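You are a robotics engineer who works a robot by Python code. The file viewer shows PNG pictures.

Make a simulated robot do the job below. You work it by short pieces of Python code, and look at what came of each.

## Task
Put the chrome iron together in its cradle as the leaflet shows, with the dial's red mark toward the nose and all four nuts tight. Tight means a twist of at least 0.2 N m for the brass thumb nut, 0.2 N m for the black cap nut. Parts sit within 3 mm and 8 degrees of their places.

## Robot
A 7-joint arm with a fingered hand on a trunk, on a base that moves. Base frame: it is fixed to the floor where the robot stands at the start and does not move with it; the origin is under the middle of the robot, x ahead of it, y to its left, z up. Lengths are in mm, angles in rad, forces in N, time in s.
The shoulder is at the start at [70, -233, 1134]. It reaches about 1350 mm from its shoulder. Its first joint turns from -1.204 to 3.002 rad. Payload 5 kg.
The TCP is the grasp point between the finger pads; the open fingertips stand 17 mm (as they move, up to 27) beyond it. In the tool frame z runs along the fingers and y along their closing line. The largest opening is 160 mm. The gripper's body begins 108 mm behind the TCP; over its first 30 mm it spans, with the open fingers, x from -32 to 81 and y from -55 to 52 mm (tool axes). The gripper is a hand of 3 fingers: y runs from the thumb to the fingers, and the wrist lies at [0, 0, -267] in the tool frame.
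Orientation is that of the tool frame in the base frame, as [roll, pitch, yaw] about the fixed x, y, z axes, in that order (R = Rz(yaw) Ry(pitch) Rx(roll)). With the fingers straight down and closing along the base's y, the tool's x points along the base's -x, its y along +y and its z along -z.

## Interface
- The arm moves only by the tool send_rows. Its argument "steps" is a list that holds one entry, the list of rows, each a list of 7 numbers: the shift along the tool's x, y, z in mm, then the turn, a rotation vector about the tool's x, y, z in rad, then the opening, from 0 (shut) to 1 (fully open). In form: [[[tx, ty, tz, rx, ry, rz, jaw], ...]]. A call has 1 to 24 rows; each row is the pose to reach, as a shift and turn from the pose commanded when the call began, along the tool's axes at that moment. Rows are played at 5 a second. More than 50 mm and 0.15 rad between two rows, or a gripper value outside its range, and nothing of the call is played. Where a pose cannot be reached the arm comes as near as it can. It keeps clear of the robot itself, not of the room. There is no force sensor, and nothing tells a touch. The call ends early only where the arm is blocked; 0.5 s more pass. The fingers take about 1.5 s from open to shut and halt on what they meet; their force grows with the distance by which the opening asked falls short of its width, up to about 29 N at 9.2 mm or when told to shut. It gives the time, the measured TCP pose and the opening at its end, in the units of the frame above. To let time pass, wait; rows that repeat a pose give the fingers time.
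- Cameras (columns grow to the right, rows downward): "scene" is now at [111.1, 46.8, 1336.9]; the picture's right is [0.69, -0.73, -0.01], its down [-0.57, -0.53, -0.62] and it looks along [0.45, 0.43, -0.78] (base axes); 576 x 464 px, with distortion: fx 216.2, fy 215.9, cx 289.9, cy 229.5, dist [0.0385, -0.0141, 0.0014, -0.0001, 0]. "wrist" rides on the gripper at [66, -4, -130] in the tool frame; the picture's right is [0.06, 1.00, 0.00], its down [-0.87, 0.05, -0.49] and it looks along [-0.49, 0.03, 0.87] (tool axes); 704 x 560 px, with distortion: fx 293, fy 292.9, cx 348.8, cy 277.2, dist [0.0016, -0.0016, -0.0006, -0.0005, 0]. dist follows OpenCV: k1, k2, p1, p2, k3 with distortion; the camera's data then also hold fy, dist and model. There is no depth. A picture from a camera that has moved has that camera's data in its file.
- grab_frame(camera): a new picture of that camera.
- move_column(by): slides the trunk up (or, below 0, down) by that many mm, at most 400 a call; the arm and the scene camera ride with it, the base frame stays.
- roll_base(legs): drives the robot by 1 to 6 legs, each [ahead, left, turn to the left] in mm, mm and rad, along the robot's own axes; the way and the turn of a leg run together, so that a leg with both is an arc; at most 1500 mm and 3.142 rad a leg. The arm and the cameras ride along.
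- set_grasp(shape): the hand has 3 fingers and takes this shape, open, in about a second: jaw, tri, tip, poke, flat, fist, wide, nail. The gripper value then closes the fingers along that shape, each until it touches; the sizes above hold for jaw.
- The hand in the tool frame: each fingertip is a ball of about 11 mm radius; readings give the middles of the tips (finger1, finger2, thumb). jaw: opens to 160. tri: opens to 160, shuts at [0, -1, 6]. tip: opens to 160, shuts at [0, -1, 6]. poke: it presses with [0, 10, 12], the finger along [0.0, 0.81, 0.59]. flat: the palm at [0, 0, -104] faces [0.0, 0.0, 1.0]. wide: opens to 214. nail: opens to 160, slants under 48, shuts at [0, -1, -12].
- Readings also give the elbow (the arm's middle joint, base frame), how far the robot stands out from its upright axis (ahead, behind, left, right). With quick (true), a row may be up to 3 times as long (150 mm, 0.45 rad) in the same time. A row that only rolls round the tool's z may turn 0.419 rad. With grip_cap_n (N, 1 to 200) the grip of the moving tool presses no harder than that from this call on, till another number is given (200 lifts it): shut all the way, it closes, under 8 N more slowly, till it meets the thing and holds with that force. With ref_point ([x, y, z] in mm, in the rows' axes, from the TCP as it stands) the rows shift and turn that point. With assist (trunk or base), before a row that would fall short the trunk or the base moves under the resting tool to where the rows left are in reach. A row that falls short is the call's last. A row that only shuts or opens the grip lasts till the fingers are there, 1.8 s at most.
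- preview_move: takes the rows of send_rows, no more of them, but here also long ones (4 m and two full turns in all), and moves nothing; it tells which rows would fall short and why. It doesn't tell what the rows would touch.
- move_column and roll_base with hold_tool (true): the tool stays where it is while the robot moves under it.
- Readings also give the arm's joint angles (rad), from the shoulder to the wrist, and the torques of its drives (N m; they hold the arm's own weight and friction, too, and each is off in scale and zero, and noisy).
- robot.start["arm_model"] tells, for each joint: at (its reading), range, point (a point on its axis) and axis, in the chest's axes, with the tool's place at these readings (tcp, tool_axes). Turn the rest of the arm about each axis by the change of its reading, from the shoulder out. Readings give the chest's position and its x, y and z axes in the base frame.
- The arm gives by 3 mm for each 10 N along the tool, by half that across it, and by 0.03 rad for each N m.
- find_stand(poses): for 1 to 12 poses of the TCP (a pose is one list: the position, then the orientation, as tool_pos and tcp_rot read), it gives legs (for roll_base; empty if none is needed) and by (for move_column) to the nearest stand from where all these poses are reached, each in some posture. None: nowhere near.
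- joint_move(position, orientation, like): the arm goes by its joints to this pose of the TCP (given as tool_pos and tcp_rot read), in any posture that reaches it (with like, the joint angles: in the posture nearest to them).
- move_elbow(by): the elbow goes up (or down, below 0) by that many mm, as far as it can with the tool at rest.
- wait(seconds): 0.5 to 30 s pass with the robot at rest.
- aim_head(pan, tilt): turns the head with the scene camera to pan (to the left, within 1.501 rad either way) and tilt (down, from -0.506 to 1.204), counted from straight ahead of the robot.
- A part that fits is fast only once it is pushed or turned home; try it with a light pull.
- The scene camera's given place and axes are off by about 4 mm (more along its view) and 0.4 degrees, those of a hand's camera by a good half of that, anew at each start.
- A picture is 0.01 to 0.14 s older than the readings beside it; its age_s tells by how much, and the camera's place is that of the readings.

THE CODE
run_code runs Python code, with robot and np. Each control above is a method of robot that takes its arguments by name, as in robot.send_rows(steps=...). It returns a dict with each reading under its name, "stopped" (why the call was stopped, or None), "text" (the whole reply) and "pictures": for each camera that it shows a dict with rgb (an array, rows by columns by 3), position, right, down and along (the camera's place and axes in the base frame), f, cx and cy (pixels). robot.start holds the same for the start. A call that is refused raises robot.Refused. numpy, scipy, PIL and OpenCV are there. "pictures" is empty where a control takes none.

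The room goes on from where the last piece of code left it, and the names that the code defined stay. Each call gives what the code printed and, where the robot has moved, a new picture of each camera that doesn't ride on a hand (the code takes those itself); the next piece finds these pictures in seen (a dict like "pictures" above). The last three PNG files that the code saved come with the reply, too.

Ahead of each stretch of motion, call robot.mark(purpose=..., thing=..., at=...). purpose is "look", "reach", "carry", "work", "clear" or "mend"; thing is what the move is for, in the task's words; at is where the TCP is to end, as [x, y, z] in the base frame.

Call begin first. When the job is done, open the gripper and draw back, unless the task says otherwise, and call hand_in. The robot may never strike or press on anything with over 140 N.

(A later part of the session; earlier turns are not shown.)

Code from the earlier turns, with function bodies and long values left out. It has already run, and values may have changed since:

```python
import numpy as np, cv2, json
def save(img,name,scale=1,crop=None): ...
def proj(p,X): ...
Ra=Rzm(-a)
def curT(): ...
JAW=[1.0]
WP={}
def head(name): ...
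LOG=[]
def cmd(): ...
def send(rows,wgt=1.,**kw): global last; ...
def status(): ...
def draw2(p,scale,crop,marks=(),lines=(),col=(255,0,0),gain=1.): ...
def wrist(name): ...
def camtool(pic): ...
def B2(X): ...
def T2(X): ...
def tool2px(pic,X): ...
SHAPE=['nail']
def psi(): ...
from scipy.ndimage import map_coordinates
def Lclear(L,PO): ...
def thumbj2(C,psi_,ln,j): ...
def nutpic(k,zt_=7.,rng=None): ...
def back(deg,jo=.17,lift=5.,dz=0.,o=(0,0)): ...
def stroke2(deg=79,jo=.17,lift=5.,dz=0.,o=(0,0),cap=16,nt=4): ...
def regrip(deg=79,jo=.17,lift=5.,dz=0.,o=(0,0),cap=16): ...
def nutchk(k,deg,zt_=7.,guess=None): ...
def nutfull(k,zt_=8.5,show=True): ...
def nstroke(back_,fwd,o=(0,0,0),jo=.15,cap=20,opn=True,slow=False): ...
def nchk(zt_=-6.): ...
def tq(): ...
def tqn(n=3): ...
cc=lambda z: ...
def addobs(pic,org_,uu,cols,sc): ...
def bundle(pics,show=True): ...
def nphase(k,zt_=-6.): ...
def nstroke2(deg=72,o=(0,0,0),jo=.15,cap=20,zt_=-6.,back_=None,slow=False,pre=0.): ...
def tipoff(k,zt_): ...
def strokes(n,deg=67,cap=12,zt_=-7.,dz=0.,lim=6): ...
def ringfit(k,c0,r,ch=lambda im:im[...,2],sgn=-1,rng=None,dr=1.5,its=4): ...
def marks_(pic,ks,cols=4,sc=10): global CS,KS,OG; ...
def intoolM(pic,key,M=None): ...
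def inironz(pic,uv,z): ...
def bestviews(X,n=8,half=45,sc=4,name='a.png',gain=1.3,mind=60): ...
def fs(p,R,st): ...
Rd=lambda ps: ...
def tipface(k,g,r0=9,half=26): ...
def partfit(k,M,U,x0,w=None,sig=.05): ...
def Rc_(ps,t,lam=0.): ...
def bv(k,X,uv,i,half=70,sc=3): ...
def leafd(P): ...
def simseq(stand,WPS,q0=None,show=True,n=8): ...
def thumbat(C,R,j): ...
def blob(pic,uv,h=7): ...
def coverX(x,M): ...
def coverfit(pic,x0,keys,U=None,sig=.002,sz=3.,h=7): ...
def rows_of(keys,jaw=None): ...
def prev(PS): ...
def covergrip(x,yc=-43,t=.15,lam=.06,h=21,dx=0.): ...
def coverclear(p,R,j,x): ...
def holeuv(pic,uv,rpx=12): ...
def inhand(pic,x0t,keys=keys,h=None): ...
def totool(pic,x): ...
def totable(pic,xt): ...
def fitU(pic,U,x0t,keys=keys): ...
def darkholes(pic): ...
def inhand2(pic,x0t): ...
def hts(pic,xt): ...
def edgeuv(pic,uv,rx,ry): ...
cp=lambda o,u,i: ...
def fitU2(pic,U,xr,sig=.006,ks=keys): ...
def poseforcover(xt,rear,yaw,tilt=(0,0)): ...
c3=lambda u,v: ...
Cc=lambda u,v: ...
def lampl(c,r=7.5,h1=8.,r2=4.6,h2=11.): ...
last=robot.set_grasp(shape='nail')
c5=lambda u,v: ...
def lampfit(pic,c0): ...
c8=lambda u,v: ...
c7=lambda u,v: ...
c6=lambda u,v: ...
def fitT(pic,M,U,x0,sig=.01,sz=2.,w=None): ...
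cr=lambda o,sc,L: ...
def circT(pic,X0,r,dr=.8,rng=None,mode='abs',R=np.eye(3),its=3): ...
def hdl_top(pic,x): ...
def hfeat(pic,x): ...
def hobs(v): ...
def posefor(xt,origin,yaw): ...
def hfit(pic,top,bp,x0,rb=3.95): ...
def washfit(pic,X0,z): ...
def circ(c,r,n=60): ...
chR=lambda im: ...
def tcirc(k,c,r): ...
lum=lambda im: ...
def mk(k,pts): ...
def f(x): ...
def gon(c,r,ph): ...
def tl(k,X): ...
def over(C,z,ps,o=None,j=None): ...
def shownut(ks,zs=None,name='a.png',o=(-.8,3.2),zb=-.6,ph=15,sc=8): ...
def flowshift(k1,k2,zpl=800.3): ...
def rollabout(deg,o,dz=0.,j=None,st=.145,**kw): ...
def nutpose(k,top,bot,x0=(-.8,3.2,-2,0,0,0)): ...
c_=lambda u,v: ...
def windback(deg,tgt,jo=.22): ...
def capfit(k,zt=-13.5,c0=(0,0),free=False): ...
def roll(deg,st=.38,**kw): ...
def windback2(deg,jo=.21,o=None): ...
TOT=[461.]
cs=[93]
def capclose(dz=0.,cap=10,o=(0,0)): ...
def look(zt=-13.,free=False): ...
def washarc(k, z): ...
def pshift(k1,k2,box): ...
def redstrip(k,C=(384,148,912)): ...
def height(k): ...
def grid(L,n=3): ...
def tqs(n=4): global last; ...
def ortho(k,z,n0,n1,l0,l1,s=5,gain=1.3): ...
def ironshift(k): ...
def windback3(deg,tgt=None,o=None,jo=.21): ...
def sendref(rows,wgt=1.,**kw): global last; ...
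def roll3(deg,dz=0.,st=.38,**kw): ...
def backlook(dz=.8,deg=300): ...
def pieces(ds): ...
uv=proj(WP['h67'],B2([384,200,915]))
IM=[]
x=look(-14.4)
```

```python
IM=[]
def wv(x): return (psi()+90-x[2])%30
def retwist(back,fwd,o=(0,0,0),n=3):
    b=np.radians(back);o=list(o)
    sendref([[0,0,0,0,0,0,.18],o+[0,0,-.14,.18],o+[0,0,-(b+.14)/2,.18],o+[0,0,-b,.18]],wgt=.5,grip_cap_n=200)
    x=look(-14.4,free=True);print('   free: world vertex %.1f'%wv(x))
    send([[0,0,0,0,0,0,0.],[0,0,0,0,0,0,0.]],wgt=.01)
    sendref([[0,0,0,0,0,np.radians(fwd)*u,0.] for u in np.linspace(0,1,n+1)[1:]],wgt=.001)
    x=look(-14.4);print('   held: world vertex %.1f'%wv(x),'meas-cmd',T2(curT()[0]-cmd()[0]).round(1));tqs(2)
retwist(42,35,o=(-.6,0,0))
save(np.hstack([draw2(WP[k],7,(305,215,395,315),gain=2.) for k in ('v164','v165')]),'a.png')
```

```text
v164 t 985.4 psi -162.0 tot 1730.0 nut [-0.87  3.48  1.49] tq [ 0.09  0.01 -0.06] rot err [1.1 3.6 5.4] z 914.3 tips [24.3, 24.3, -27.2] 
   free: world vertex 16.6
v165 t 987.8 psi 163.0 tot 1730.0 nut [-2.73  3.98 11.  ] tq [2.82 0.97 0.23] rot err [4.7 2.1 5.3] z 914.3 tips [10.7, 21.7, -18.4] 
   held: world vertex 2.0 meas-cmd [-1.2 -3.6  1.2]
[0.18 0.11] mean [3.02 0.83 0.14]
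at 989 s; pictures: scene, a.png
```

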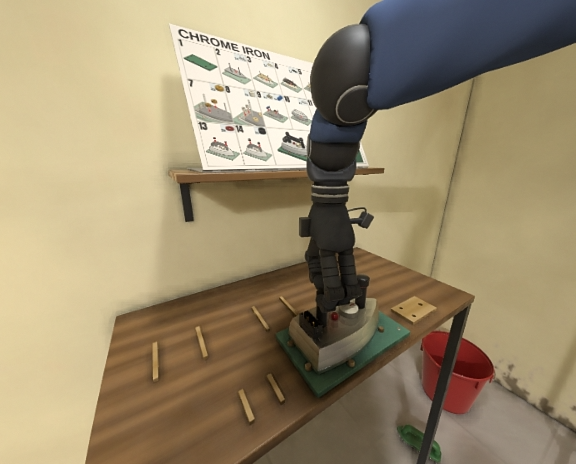

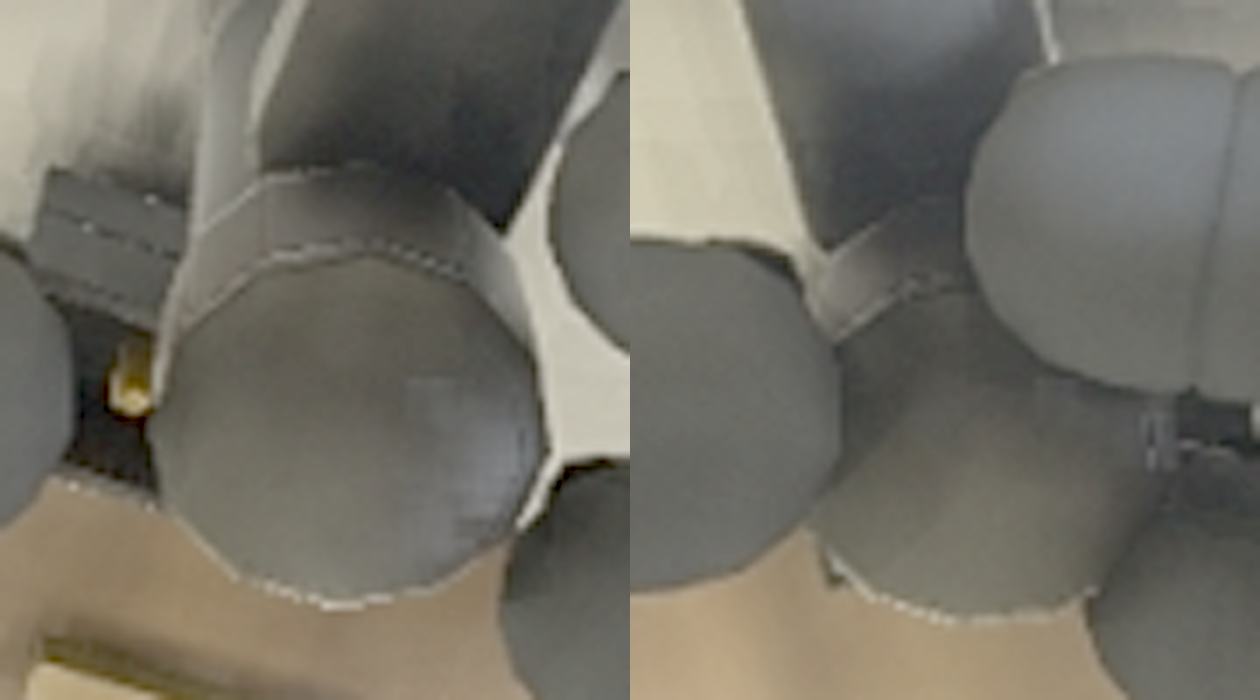

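```python
IM=[]
send([[0,0,0,0,0,0,.21]],wgt=1.,grip_cap_n=200);x=look(-14.4,free=True);print('free: world vertex %.1f'%wv(x));tqs(3)
save(np.hstack([draw2(WP['v166'],7,(305,215,395,315),gain=2.),draw2(camtool('v166'),7,(305,215,395,315),lines=[tl('v166',gon([x[0],x[1],-14.4],13.45,x[2]))],col=(0,255,0),gain=2.)]),'a.png')
```

```text
v166 t 990.2 psi 162.8 tot 1730.0 nut [0.77 3.46 4.6 ] tq [-0.15 -0.08 -0.06] rot err [0.4 0.  0.9] z 914.5 tips [27.8, 27.8, -28.6] 
free: world vertex 8.2
[-0.13  0.04 -0.19] mean [-0.12 -0.08 -0.09]
at 992 s; pictures: scene, a.png
```

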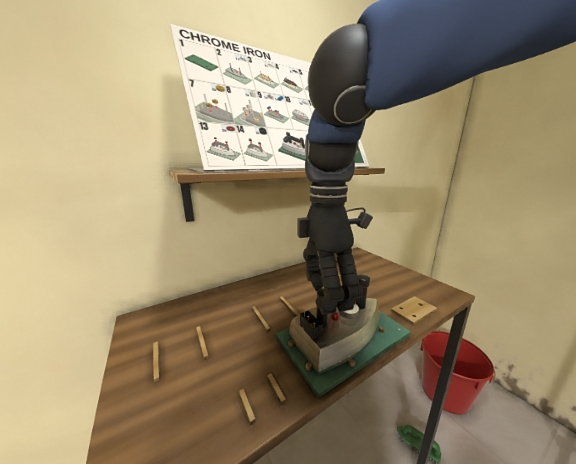

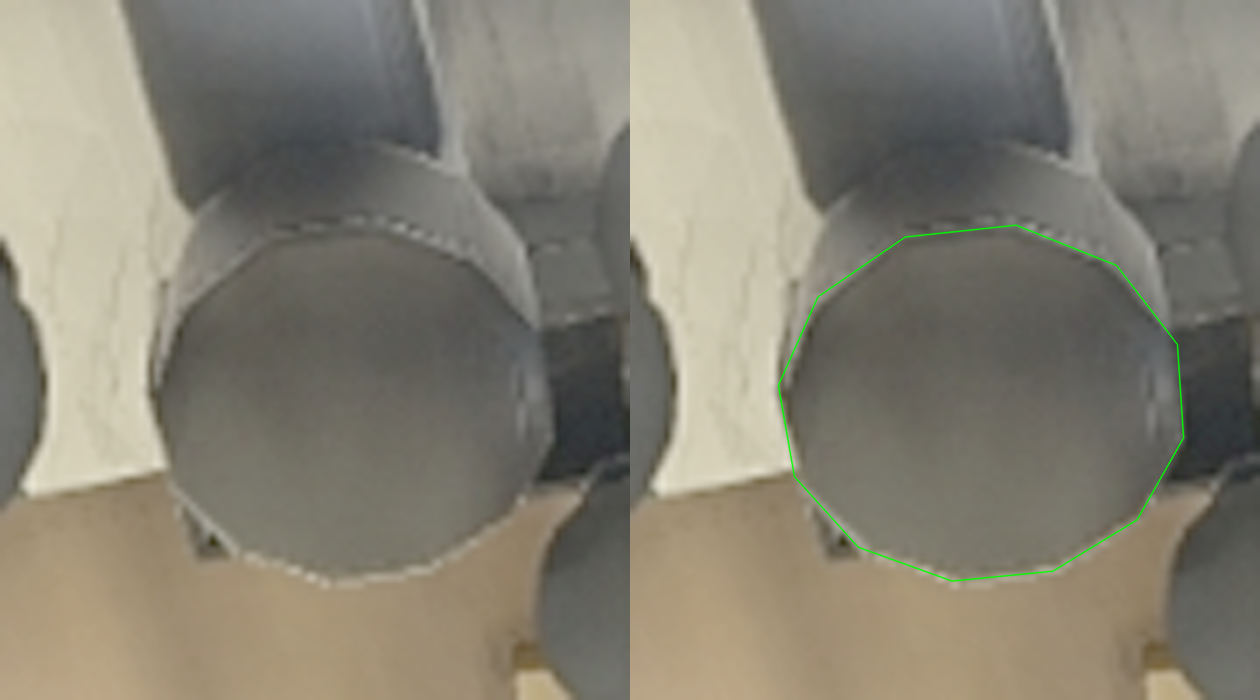

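```python
robot.mark(purpose='work',thing='black cap nut',at=B2([386,254,926.4]).tolist())
Qn=np.array([0.,2.8,0.])
sendref([[.1,.2,-6,0,0,-.14,.23],[.3,.6,-12,0,0,-.28,.25],[.3,.6,-12,0,0,-.55,.25]],wgt=.5)
last=robot.set_grasp(shape='jaw');SHAPE[0]='jaw';JAW[0]=1.
send([[0,0,0,0,0,0,.22]],wgt=1.);status();print(last['fingertips'])
IM=[];x=look(-2.4,free=True);print('free: world vertex %.1f'%wv(x));k='v%d'%(cs[0]-1)
save(draw2(camtool(k),5,(270,190,440,320),lines=[tl(k,gon([x[0],x[1],-2.4],13.45,x[2]))],col=(0,255,0),gain=1.8),'a.png')
```

```text
t 996.6 tcp [386.2 253.8 925.1] z [-0.002  0.004 -1.   ] y [-0.971 -0.239  0.001] meas-cmd [ 0.  -0.3 -1. ] [ 2.4 -0.1 -5.6] open 36.0 
   q [2.672, 0.267, -1.934, 2.098, -0.929, 0.887, -0.731] tq [30.75, 5.24, 11.27, -12.24, -0.12, -0.02, 0.04] clear 94 
[[14.7, 27.9, 5.8], [-15.7, 26.9, 5.5], [0.3, -30.0, 4.4]]
v167 t 996.6 psi -166.1 tot 1730.0 nut [0.11 2.4  3.37] tq [-0.12 -0.02  0.04] rot err [ 2.4 -0.1 -5.6] z 926.1 tips [27.9, 26.9, -30.0] 
free: world vertex 10.5
at 997 s; pictures: scene, a.png
```

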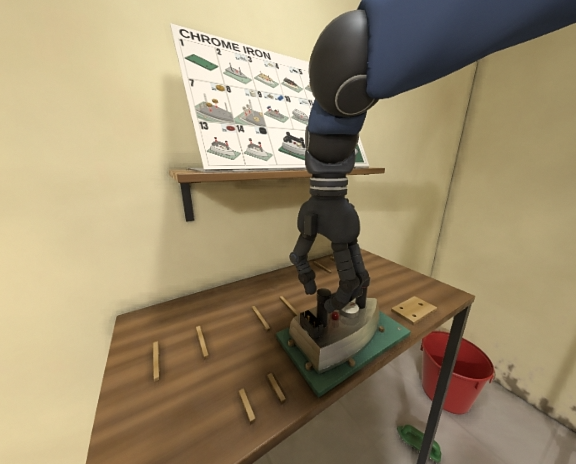

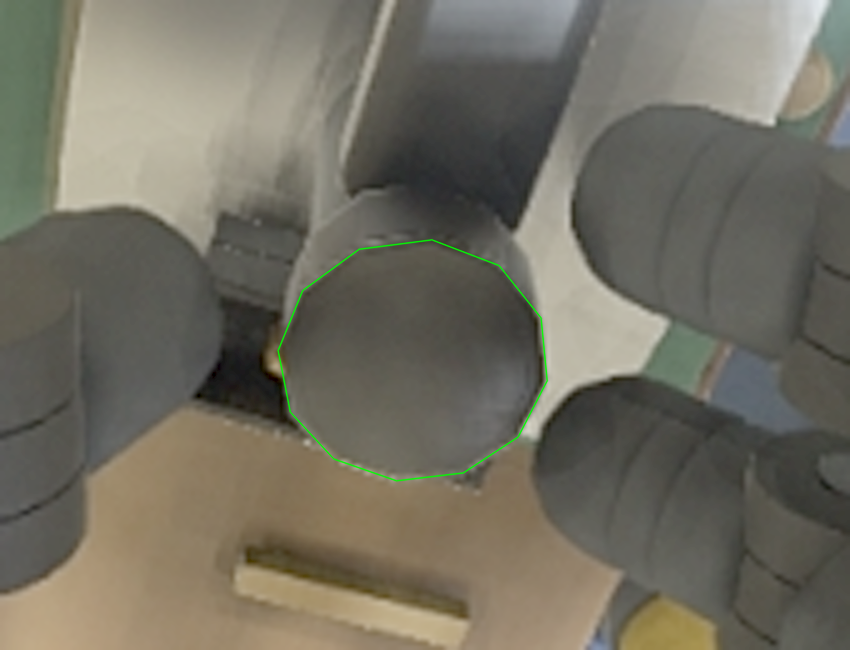

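```python
IM=[]
send([[0,0,0,0,0,0,0.],[0,0,0,0,0,0,0.]],wgt=.01);print(last['fingertips'])
x=look(-2.4)
sendref([[0,0,0,0,0,u,0.] for u in (.15,.35,.52)],wgt=.001);status();print(last['fingertips'])
x=look(-2.4);tqs(4)
save(np.hstack([draw2(WP['v%d'%(cs[0]-i)],6,(295,200,405,305),gain=2.) for i in (2,1)]),'a.png')
```

```text
[[14.0, 14.7, 5.5], [-14.4, 10.0, 4.1], [0.0, -15.0, 1.4]]
v168 t 998.1 psi -165.9 tot 1730.0 nut [ 2.66  4.09 26.34] tq [-1.36  0.87  0.23] rot err [ 3.4  0.1 -1.7] z 926.1 tips [14.7, 10.0, -15.0] 
t 999.5 tcp [388.4 249.1 929. ] z [ 0.004 -0.008 -1.   ] y [-0.963  0.269 -0.006] meas-cmd [ 2.2 -3.5  2.9] [-9.5 -5.2  0.2] open 4.8 
   q [2.637, 0.278, -1.887, 2.091, -1.002, 0.866, -0.243] tq [31.41, 2.08, 15.38, -5.39, 1.04, 4.05, 0.02] clear 91 
[[14.9, 11.4, 6.7], [-15.3, -8.8, -4.4], [-0.4, -9.7, 1.9]]
v169 t 999.5 psi 164.4 tot 1730.0 nut [ 3.91 -1.56 10.46] tq [1.04 4.05 0.02] rot err [-9.5 -5.2  0.2] z 926.1 tips [11.4, -8.8, -9.7] 
[ 0.04  0.08 -0.02  0.05] mean [1.86 3.69 0.04]
at 1002 s; pictures: scene, a.png
```

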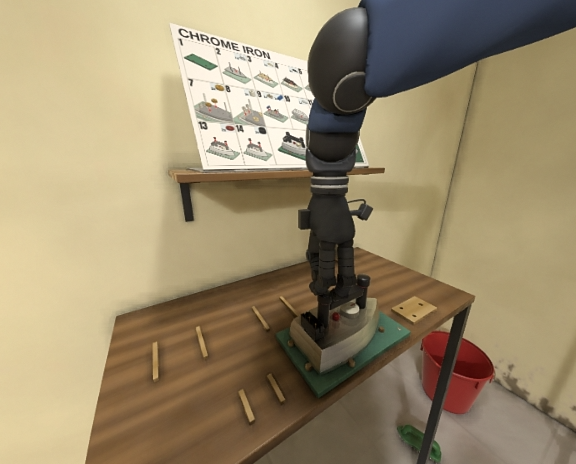

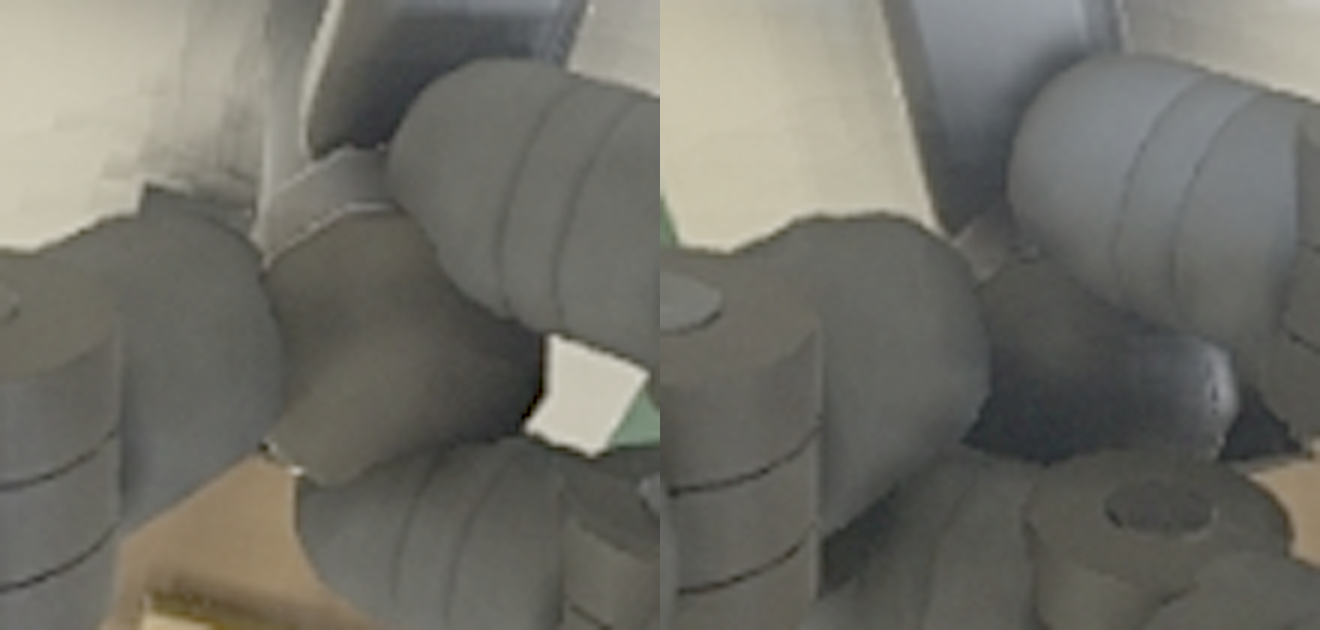

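```python
IM=[]
for i in range(-2,0): LOG[i]=LOG[i][:4]+(.001,)
robot.mark(purpose='mend',thing='black cap nut',at=B2([386,253,926]).tolist())
send([[0,0,0,0,0,0,.24]],wgt=1.);status();print(last['fingertips'])
x=look(-2.4,free=True);print('free: world vertex %.1f'%wv(x));k='v%d'%(cs[0]-1)
save(np.hstack([draw2(camtool(k),6,(295,200,405,305),lines=[tl(k,gon([x[0],x[1],-2.4],13.45,x[2]))],col=(0,255,0),gain=1.8),draw2(camtool(k),6,(295,200,405,305),gain=1.8)]),'a.png')
def balls(k): 
    t=np.linspace(0,2*np.pi,40);P=WP[k];pc=camtool(k);out=[]
    for c,r in zip(P['tips'],(10.3,10.3,11.8)):
        X=tl(k,c);d=X-pc['position'];d/=np.linalg.norm(d);u=np.cross(d,[0,0,1.]);u/=np.linalg.norm(u);v=np.cross(d,u);out.append(X+r*(np.cos(t)[:,None]*u+np.sin(t)[:,None]*v))
    return out
save(np.hstack([draw2(camtool(kk),6,(295,200,405,315),lines=balls(kk),col=(0,255,0),gain=2.) for kk in ('v168','v169')]),'b.png')
print(T2(WP['v168']['tp']))
```

```text
t 1003.0 tcp [385.5 252.5 926.6] z [-0.002 -0.006 -1.   ] y [-0.963  0.269  0.001] meas-cmd [-0.5 -0.1  0.4] [-5.6  0.5  0.1] open 41.1 
   q [2.634, 0.278, -1.887, 2.093, -0.998, 0.873, -0.239] tq [31.86, 5.5, 12.09, -12.13, -0.1, -0.2, -0.1] clear 94 
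[[15.8, 29.4, 5.3], [-15.2, 33.1, 7.6], [0.0, -31.8, 5.4]]
v170 t 1003.0 psi 164.4 tot 1730.0 nut [1.14 3.87 0.53] tq [-0.1 -0.2 -0.1] rot err [-5.6  0.5  0.1] z 926.2 tips [29.4, 33.1, -31.8] 
free: world vertex 13.9
[387.281 254.849 926.7  ]
at 1003 s; pictures: scene, a.png, b.png
```

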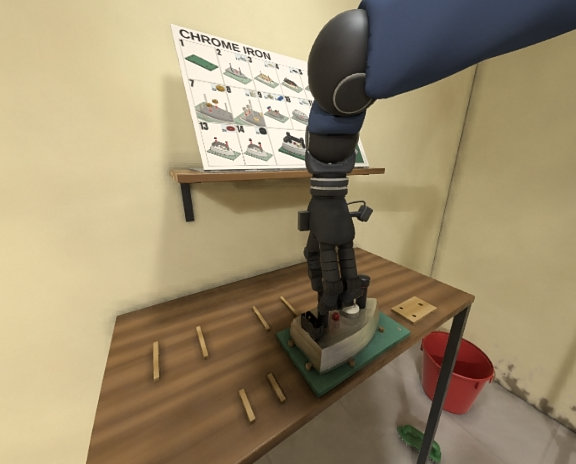

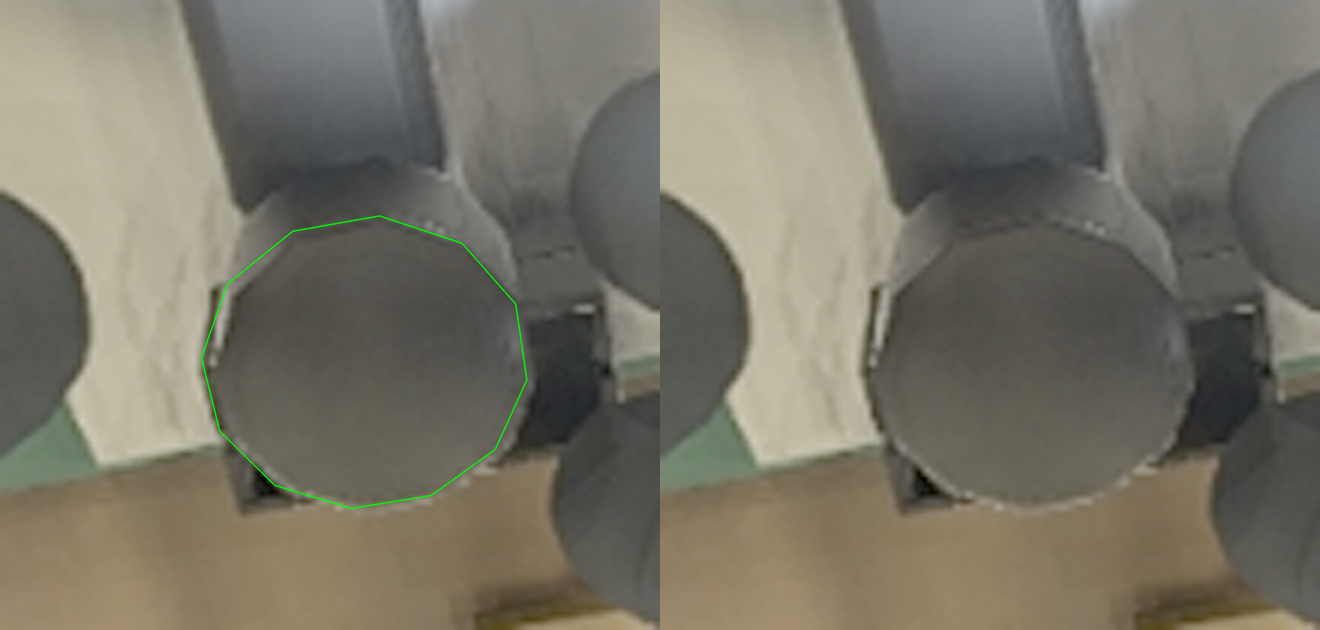

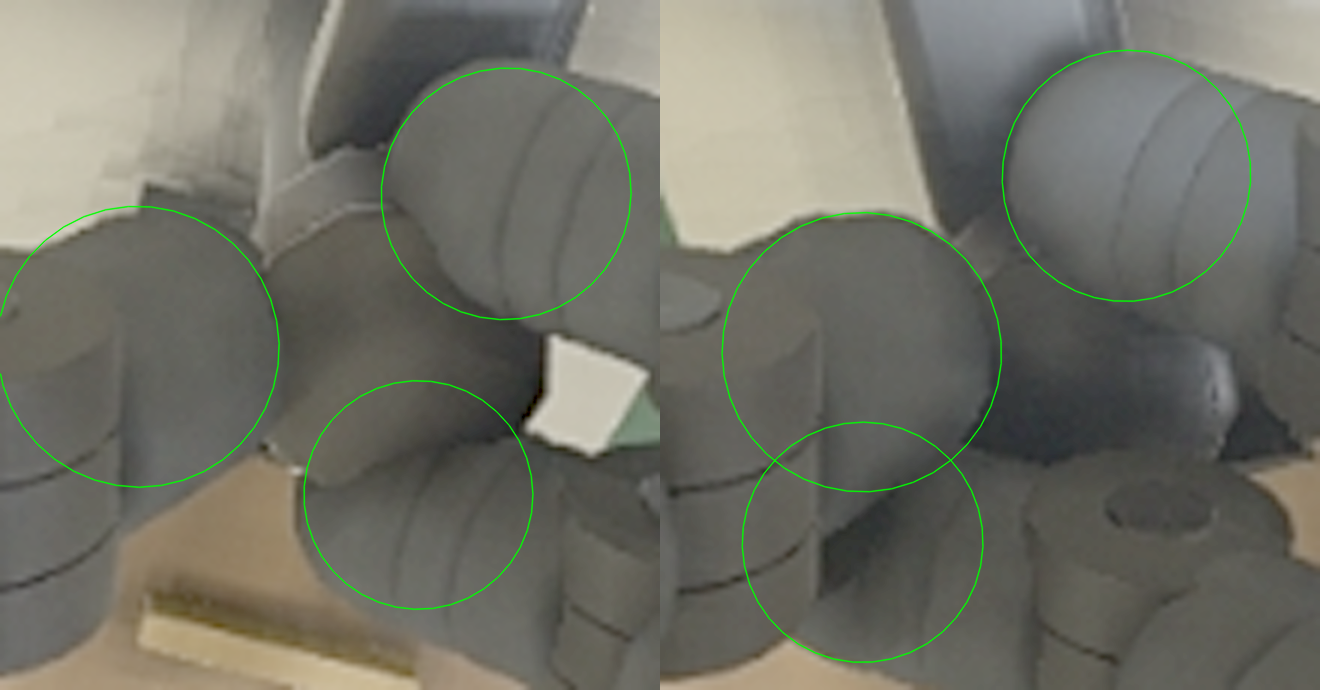

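```python
IM=[];Qn=np.array([0.,3.,0.])
robot.mark(purpose='work',thing='black cap nut',at=B2([385,253,925.5]).tolist())
o=[.5,.5,.8]
sendref([o+[0,0,-.14,.22],o+[0,0,-.35,.2],o+[0,0,-.5,.2]],wgt=.5)
x=look(-3.2,free=True);print('free: world vertex %.1f'%wv(x))
send([[0,0,0,0,0,0,.02],[0,0,0,0,0,0,.02]],wgt=.01,grip_cap_n=200);status();print(last['fingertips'])
x=look(-3.2)
save(np.hstack([draw2(WP['v%d'%(cs[0]-i)],6,(295,200,405,305),gain=2.) for i in (2,1)]),'a.png')
```

```text
v171 t 1004.2 psi -166.8 tot 1730.0 nut [-0.04  3.74 23.23] tq [-0.19 -0.12 -0.12] rot err [1.  2.1 3. ] z 925.4 tips [25.4, 26.2, -26.5] 
free: world vertex 20.0
t 1005.7 tcp [387.8 256.8 928.7] z [-0.    -0.002 -1.   ] y [-0.974 -0.227  0.001] meas-cmd [2.4 3.1 3.3] [-2.3 -1.7  0.9] open 9.4 
   q [2.667, 0.267, -1.922, 2.094, -0.944, 0.883, -0.721] tq [28.2, 6.48, 5.72, -8.35, -2.79, 0.96, 0.16] clear 91 
[[14.9, 17.7, 7.3], [-15.7, 5.5, 2.0], [-0.3, -12.9, 2.1]]
v172 t 1005.7 psi -166.9 tot 1730.0 nut [-0.13 -1.54 15.01] tq [-2.79  0.96  0.16] rot err [-2.3 -1.7  0.9] z 925.4 tips [17.7, 5.5, -12.9]
at 1006 s; pictures: scene, a.png
```

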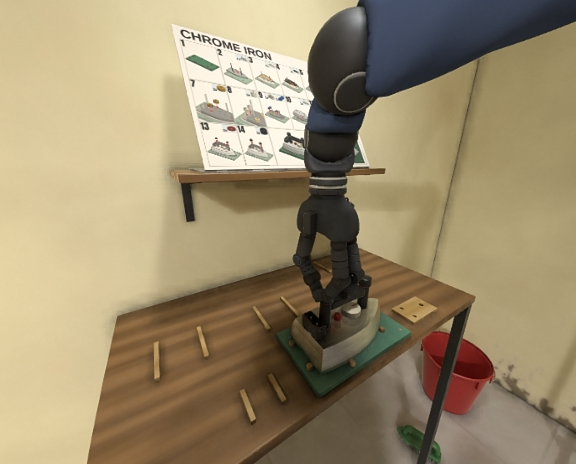

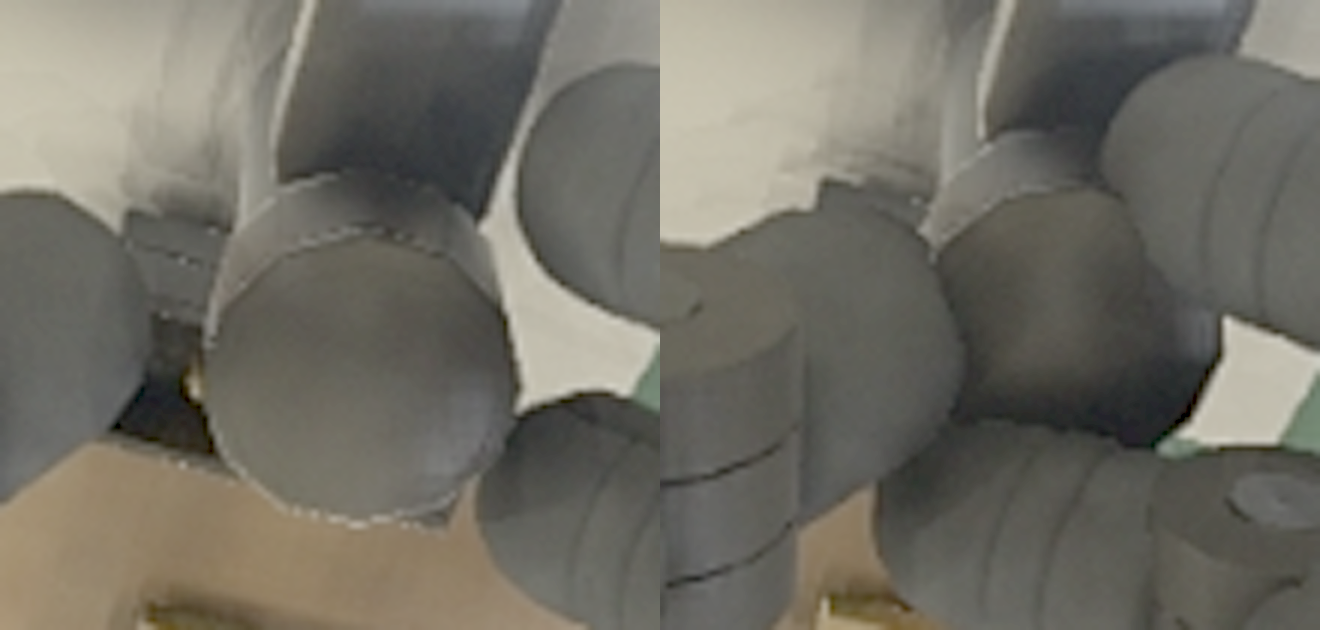

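```python
IM=[]
sendref([[0,0,1.5,0,0,.13,.02],[0,0,2.5,0,0,.27,.02],[0,0,2.5,0,0,.45,.02]],wgt=.001);status();print(last['fingertips'])
x=look(-3.2);tqs(3);print(last['fingertips'])
save(np.hstack([draw2(WP['v%d'%(cs[0]-i)],6,(295,200,405,305),gain=2.) for i in (2,1)]),'a.png')
```

```text
t 1007.0 tcp [389.3 249.  926.6] z [ 0.005  0.003 -1.   ] y [-0.975  0.223 -0.005] meas-cmd [ 4.  -3.3  3.7] [ 2.7 -7.2 -3.1] open 2.7 
   q [2.639, 0.279, -1.897, 2.093, -0.984, 0.869, -0.286] tq [28.14, -0.09, 14.71, -3.03, 1.05, 4.08, 0.0] clear 91 
[[14.9, 9.1, 4.8], [-14.9, -9.4, -4.8], [0.5, -11.3, 3.7]]
v173 t 1007.0 psi 167.1 tot 1730.0 nut [ 3.93 -2.38 21.  ] tq [1.05 4.08 0.  ] rot err [ 2.7 -7.2 -3.1] z 922.9 tips [9.1, -9.4, -11.3] 
[ 0.18  0.8  -0.18] mean [-1.26  2.57  0.27]
[[15.1, 17.4, 6.8], [-14.9, -6.6, -4.0], [0.3, -14.3, 5.3]]
at 1009 s; pictures: scene, a.png
```

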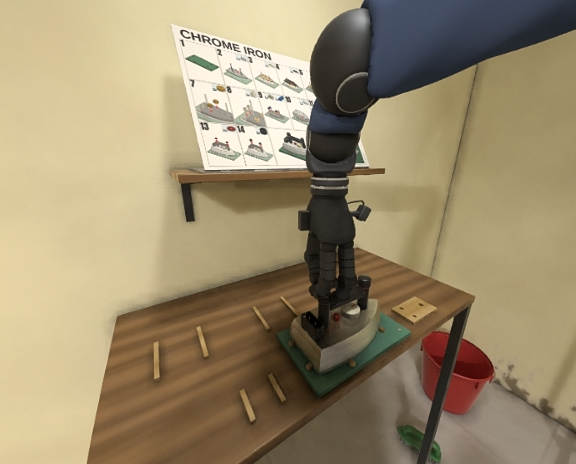

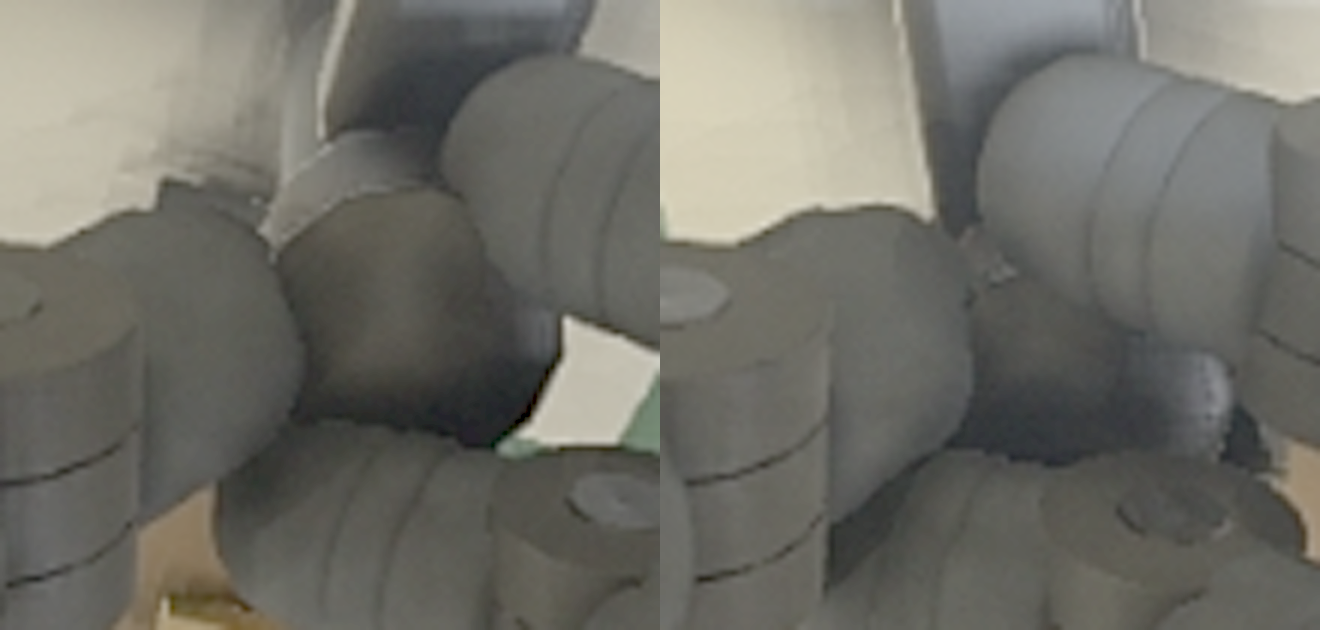

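```python
IM=[]
robot.mark(purpose='mend',thing='black cap nut',at=B2([385.5,252.5,926]).tolist())
wrist('v174x')
send([[0,0,-3,0,0,0,.25]],wgt=1.);status();print(last['fingertips'])
x=look(-2.4,free=True);print('free: world vertex %.1f'%wv(x));k='v%d'%(cs[0]-1)
save(np.hstack([draw2(WP['v174x'],5,(295,200,405,305),gain=1.8),draw2(camtool(k),5,(295,200,405,305),lines=[tl(k,gon([x[0],x[1],-2.4],13.45,x[2]))],col=(0,255,0),gain=1.8),draw2(camtool(k),5,(295,200,405,305),gain=1.8)]),'a.png')
save(WP[k]['rgb'],'b.png',1.4)
h=head('h68');save(np.hstack([draw2(WP[kk],4,(270,260,445,405),gain=1.4) for kk in ('h57','h68')]),'c.png')
```

```text
t 1009.4 tcp [386.4 254.2 926.4] z [ 0.002  0.003 -1.   ] y [-0.975  0.221 -0.002] meas-cmd [0.9 1.7 0.4] [ 1.8 -3.4 -0.8] open 5.9 
   q [2.639, 0.279, -1.892, 2.096, -0.983, 0.871, -0.279] tq [30.77, 6.26, 8.07, -9.92, -1.66, 0.14, -0.05] clear 94 
[[15.5, 18.1, 6.7], [-15.3, -6.7, -5.0], [0.1, -17.0, 5.3]]
v174 t 1009.4 psi 167.2 tot 1730.0 nut [ 2.82  2.67 23.27] tq [-1.66  0.14 -0.05] rot err [ 1.8 -3.4 -0.8] z 926.0 tips [18.1, -6.7, -17.0] 
free: world vertex 23.9
at 1010 s; pictures: scene, a.png, b.png, c.png
```

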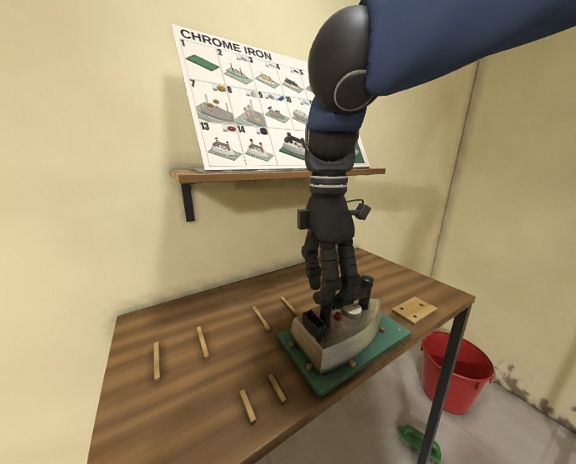

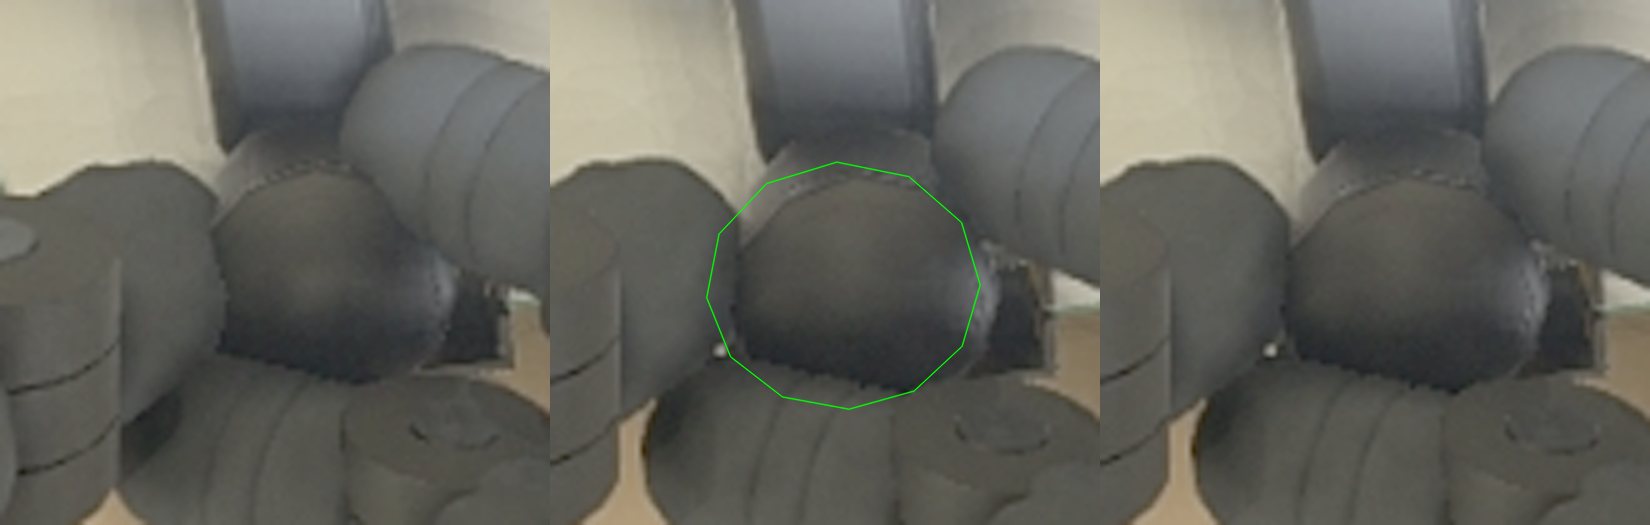

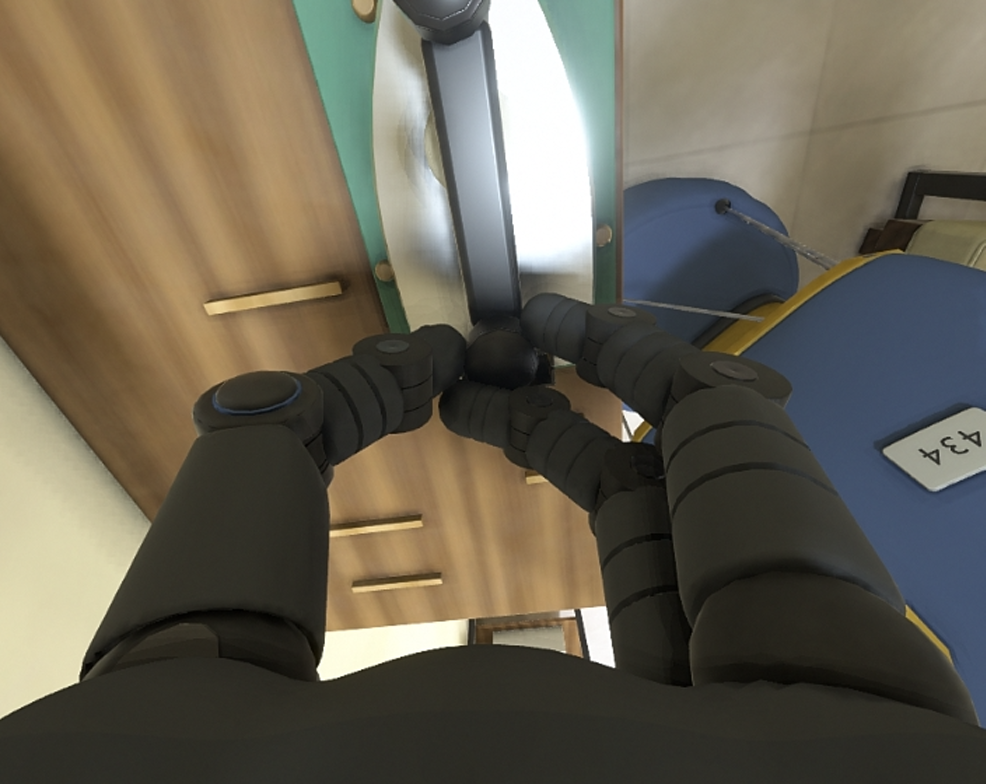

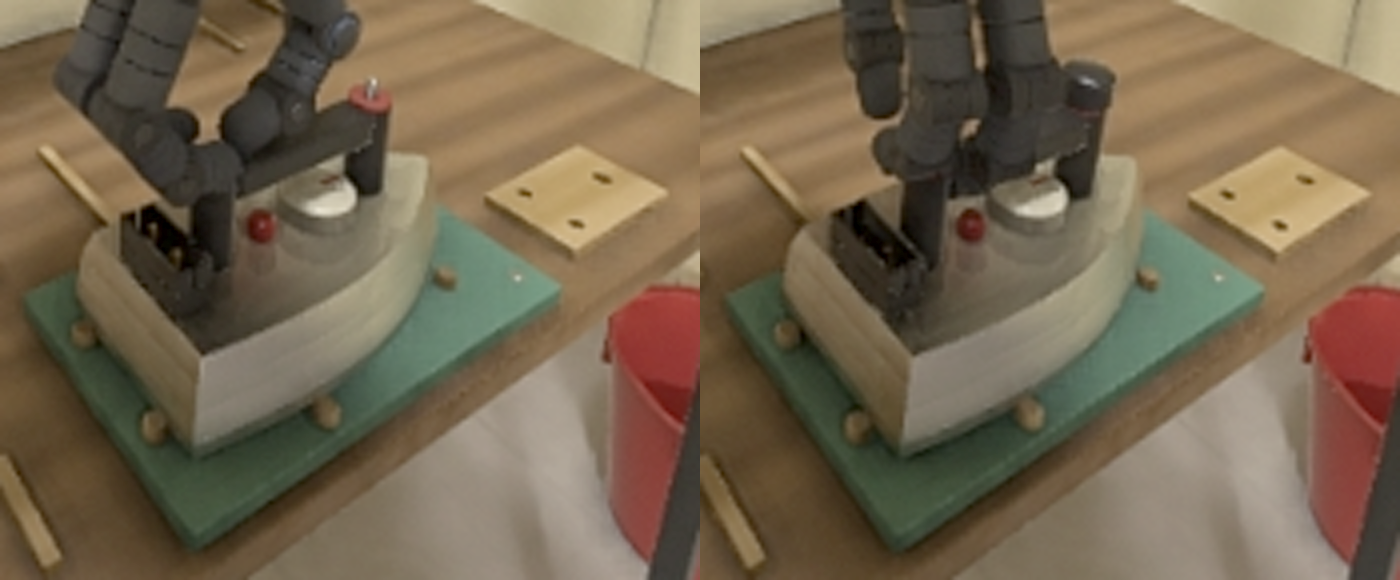

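```python
IM=[]
last=robot.wait(seconds=1.);status();print(last['fingertips'])
k='v175';cs[0]=176;wrist(k)
save(WP[k]['rgb'],'b.png',1.4)
h=head('h69');save(np.hstack([draw2(WP[kk],4,(270,260,445,405),gain=1.4) for kk in ('h57','h69')]),'c.png')
```

```text
t 1010.9 tcp [385.1 253.7 926.1] z [-0.001  0.    -1.   ] y [-0.975  0.223  0.001] meas-cmd [-0.3  1.2  0.1] [-0.6 -0.7 -2.8] open 39.1 
   q [2.639, 0.279, -1.894, 2.098, -0.984, 0.871, -0.279] tq [30.99, 4.73, 11.22, -11.44, -0.18, -0.2, -0.07] clear 95 
[[14.9, 30.7, 6.9], [-14.7, 29.8, 7.0], [0.3, -32.0, 5.1]]
at 1011 s; pictures: scene, b.png, c.png
```

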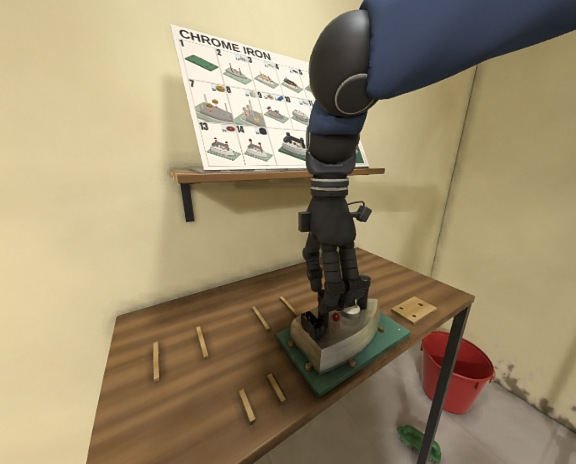

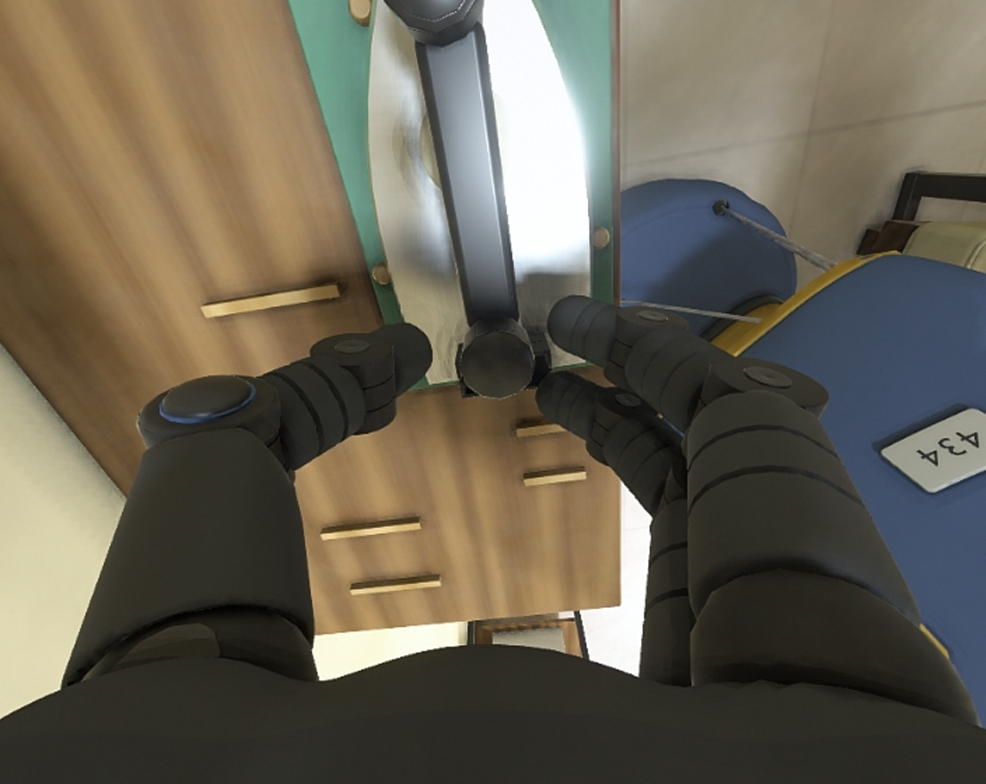

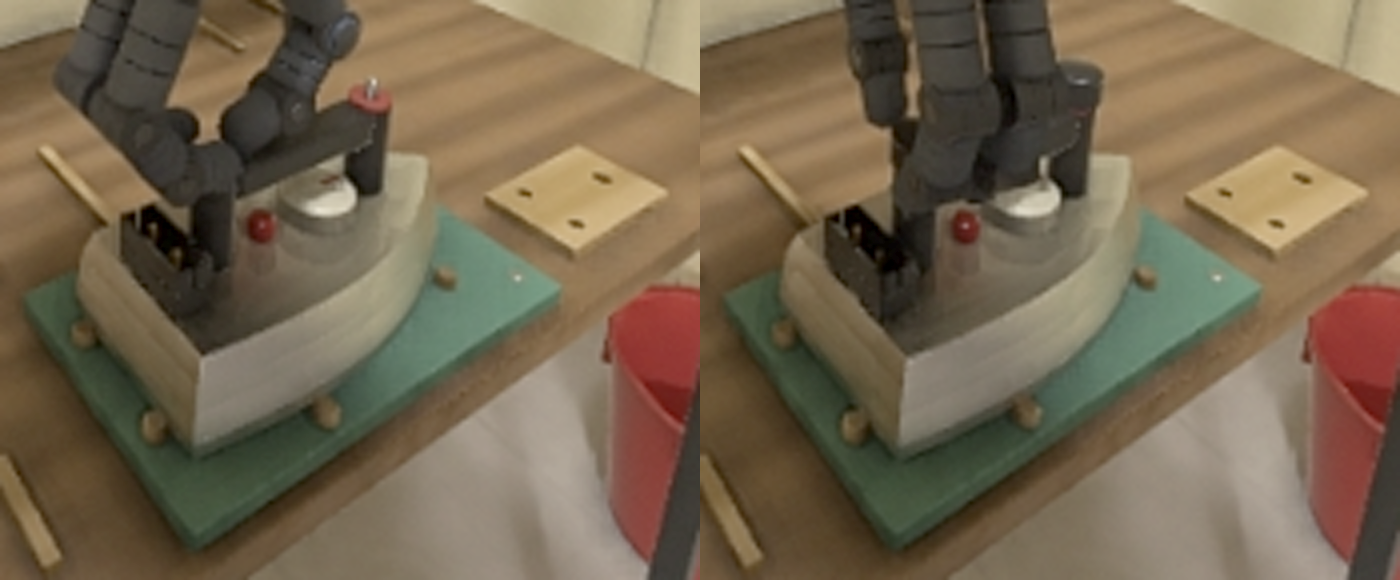

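```python
def polar(k,zt,c,r0=9.5,r1=16):
    t=np.radians(np.arange(0,360,.5));rr=np.arange(r1,r0,-.06);P=WP[k];R_=Ra.T@P['tR'];ps_=np.arctan2(R_[1,1],R_[0,1])
    ta=ps_+np.pi/2-t   # tool angle for each world angle
    X=np.stack([c[0]+rr[:,None]*np.cos(ta),c[1]+rr[:,None]*np.sin(ta),np.full((len(rr),len(t)),zt)],-1)
    uv=tool2px(k,X.reshape(-1,3)).reshape(len(rr),len(t),2).astype(np.float32);im=cv2.remap(P['rgb'],uv[...,0],uv[...,1],cv2.INTER_CUBIC);im=(255*(im/255.)**.5).astype(np.uint8)
    im=cv2.resize(im,None,fx=2,fy=1.3)
    for a_ in range(0,360,30):cv2.line(im,(a_*4,0),(a_*4,20),(0,255,0),1)
    cv2.putText(im,k,(3,130),0,.6,(255,255,0),2);return im
def phase3(k,zt,c0):
    x,_=capfit(k,zt,c0,True);im=np.log(WP[k]['rgb'].astype(float)+12);out=[]
    for t in np.radians(np.arange(0,360,2.)):
        rr=np.arange(12.2,14.1,.04);uv=tool2px(k,np.c_[x[0]+rr*np.cos(t),x[1]+rr*np.sin(t),np.full(len(rr),zt)]);V=np.stack([map_coordinates(im[...,c],[uv[:,1],uv[:,0]],order=3) for c in range(3)],1)
        g=np.linalg.norm(np.gradient(V,axis=0),axis=1);w=np.clip(g-g.max()*.6,0,None);out.append((t,(w*rr).sum()/w.sum(),g.max()))
    t,r,s=np.array(out).T;A=np.c_[np.ones(len(t)),np.cos(t),np.sin(t),np.cos(2*t),np.sin(2*t),np.cos(3*t),np.sin(3*t),np.cos(12*t),np.sin(12*t)];w0=np.clip(s/np.median(s),0,1);w=w0
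    for _ in range(8):
        co=np.linalg.lstsq(A*w[:,None],r*w,rcond=None)[0];e=r-A@co;w=w0/np.sqrt(1+(e/.1)**2)
    ph=np.degrees(np.arctan2(co[-1],co[-2]))/12%30;R_=Ra.T@WP[k]['tR'];ps_=np.degrees(np.arctan2(R_[1,1],R_[0,1]))
    return x,round((ps_+90-ph)%30,1),round((ps_+90-x[2])%30,1),round(np.hypot(co[-1],co[-2]),2)
ims=[]
for k,zt in (('v157',-14.4),('v160',-14.4),('v164',-14.4),('v166',-14.4),('v167',-2.4),('v170',-2.4),('v171',-3.2),('v175',-2.4)):
    x,w1,w2,am=phase3(k,zt,(0,2.5));print(k,x.round(1),w1,w2,am);ims.append(polar(k,zt,x))
save(np.vstack(ims),'a.png')
for k,zt in (('v110',-14.4),('v115',-14.4),('v119',-14.4),('v122',-14.4)): print(k,phase3(k,zt,(-1,0))[1:])
```

```text
v157 [-0.3  2.2  1.6] 17.2 15.6 0.18
v160 [ 0.6  3.  16.6] 26.3 27.0 0.22
v164 [-0.9  3.5  1.5] 17.2 16.6 0.2
v166 [0.8 3.5 4.6] 10.1 8.2 0.14
v167 [0.1 2.4 3.4] 12.4 10.5 0.15
v170 [ 0.7  4.8 28.1] 18.1 16.3 0.14
v171 [-0.   3.7 23.2] 18.2 20.0 0.22
v175 [ 0.5  3.7 17.7] 25.7 29.4 0.14
v110 (np.float64(11.9), np.float64(12.9), np.float64(0.18))
v115 (np.float64(3.3), np.float64(4.7), np.float64(0.17))
v119 (np.float64(24.6), np.float64(24.0), np.float64(0.16))
v122 (np.float64(23.0), np.float64(23.9), np.float64(0.17))
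at 1011 s; pictures: a.png
```

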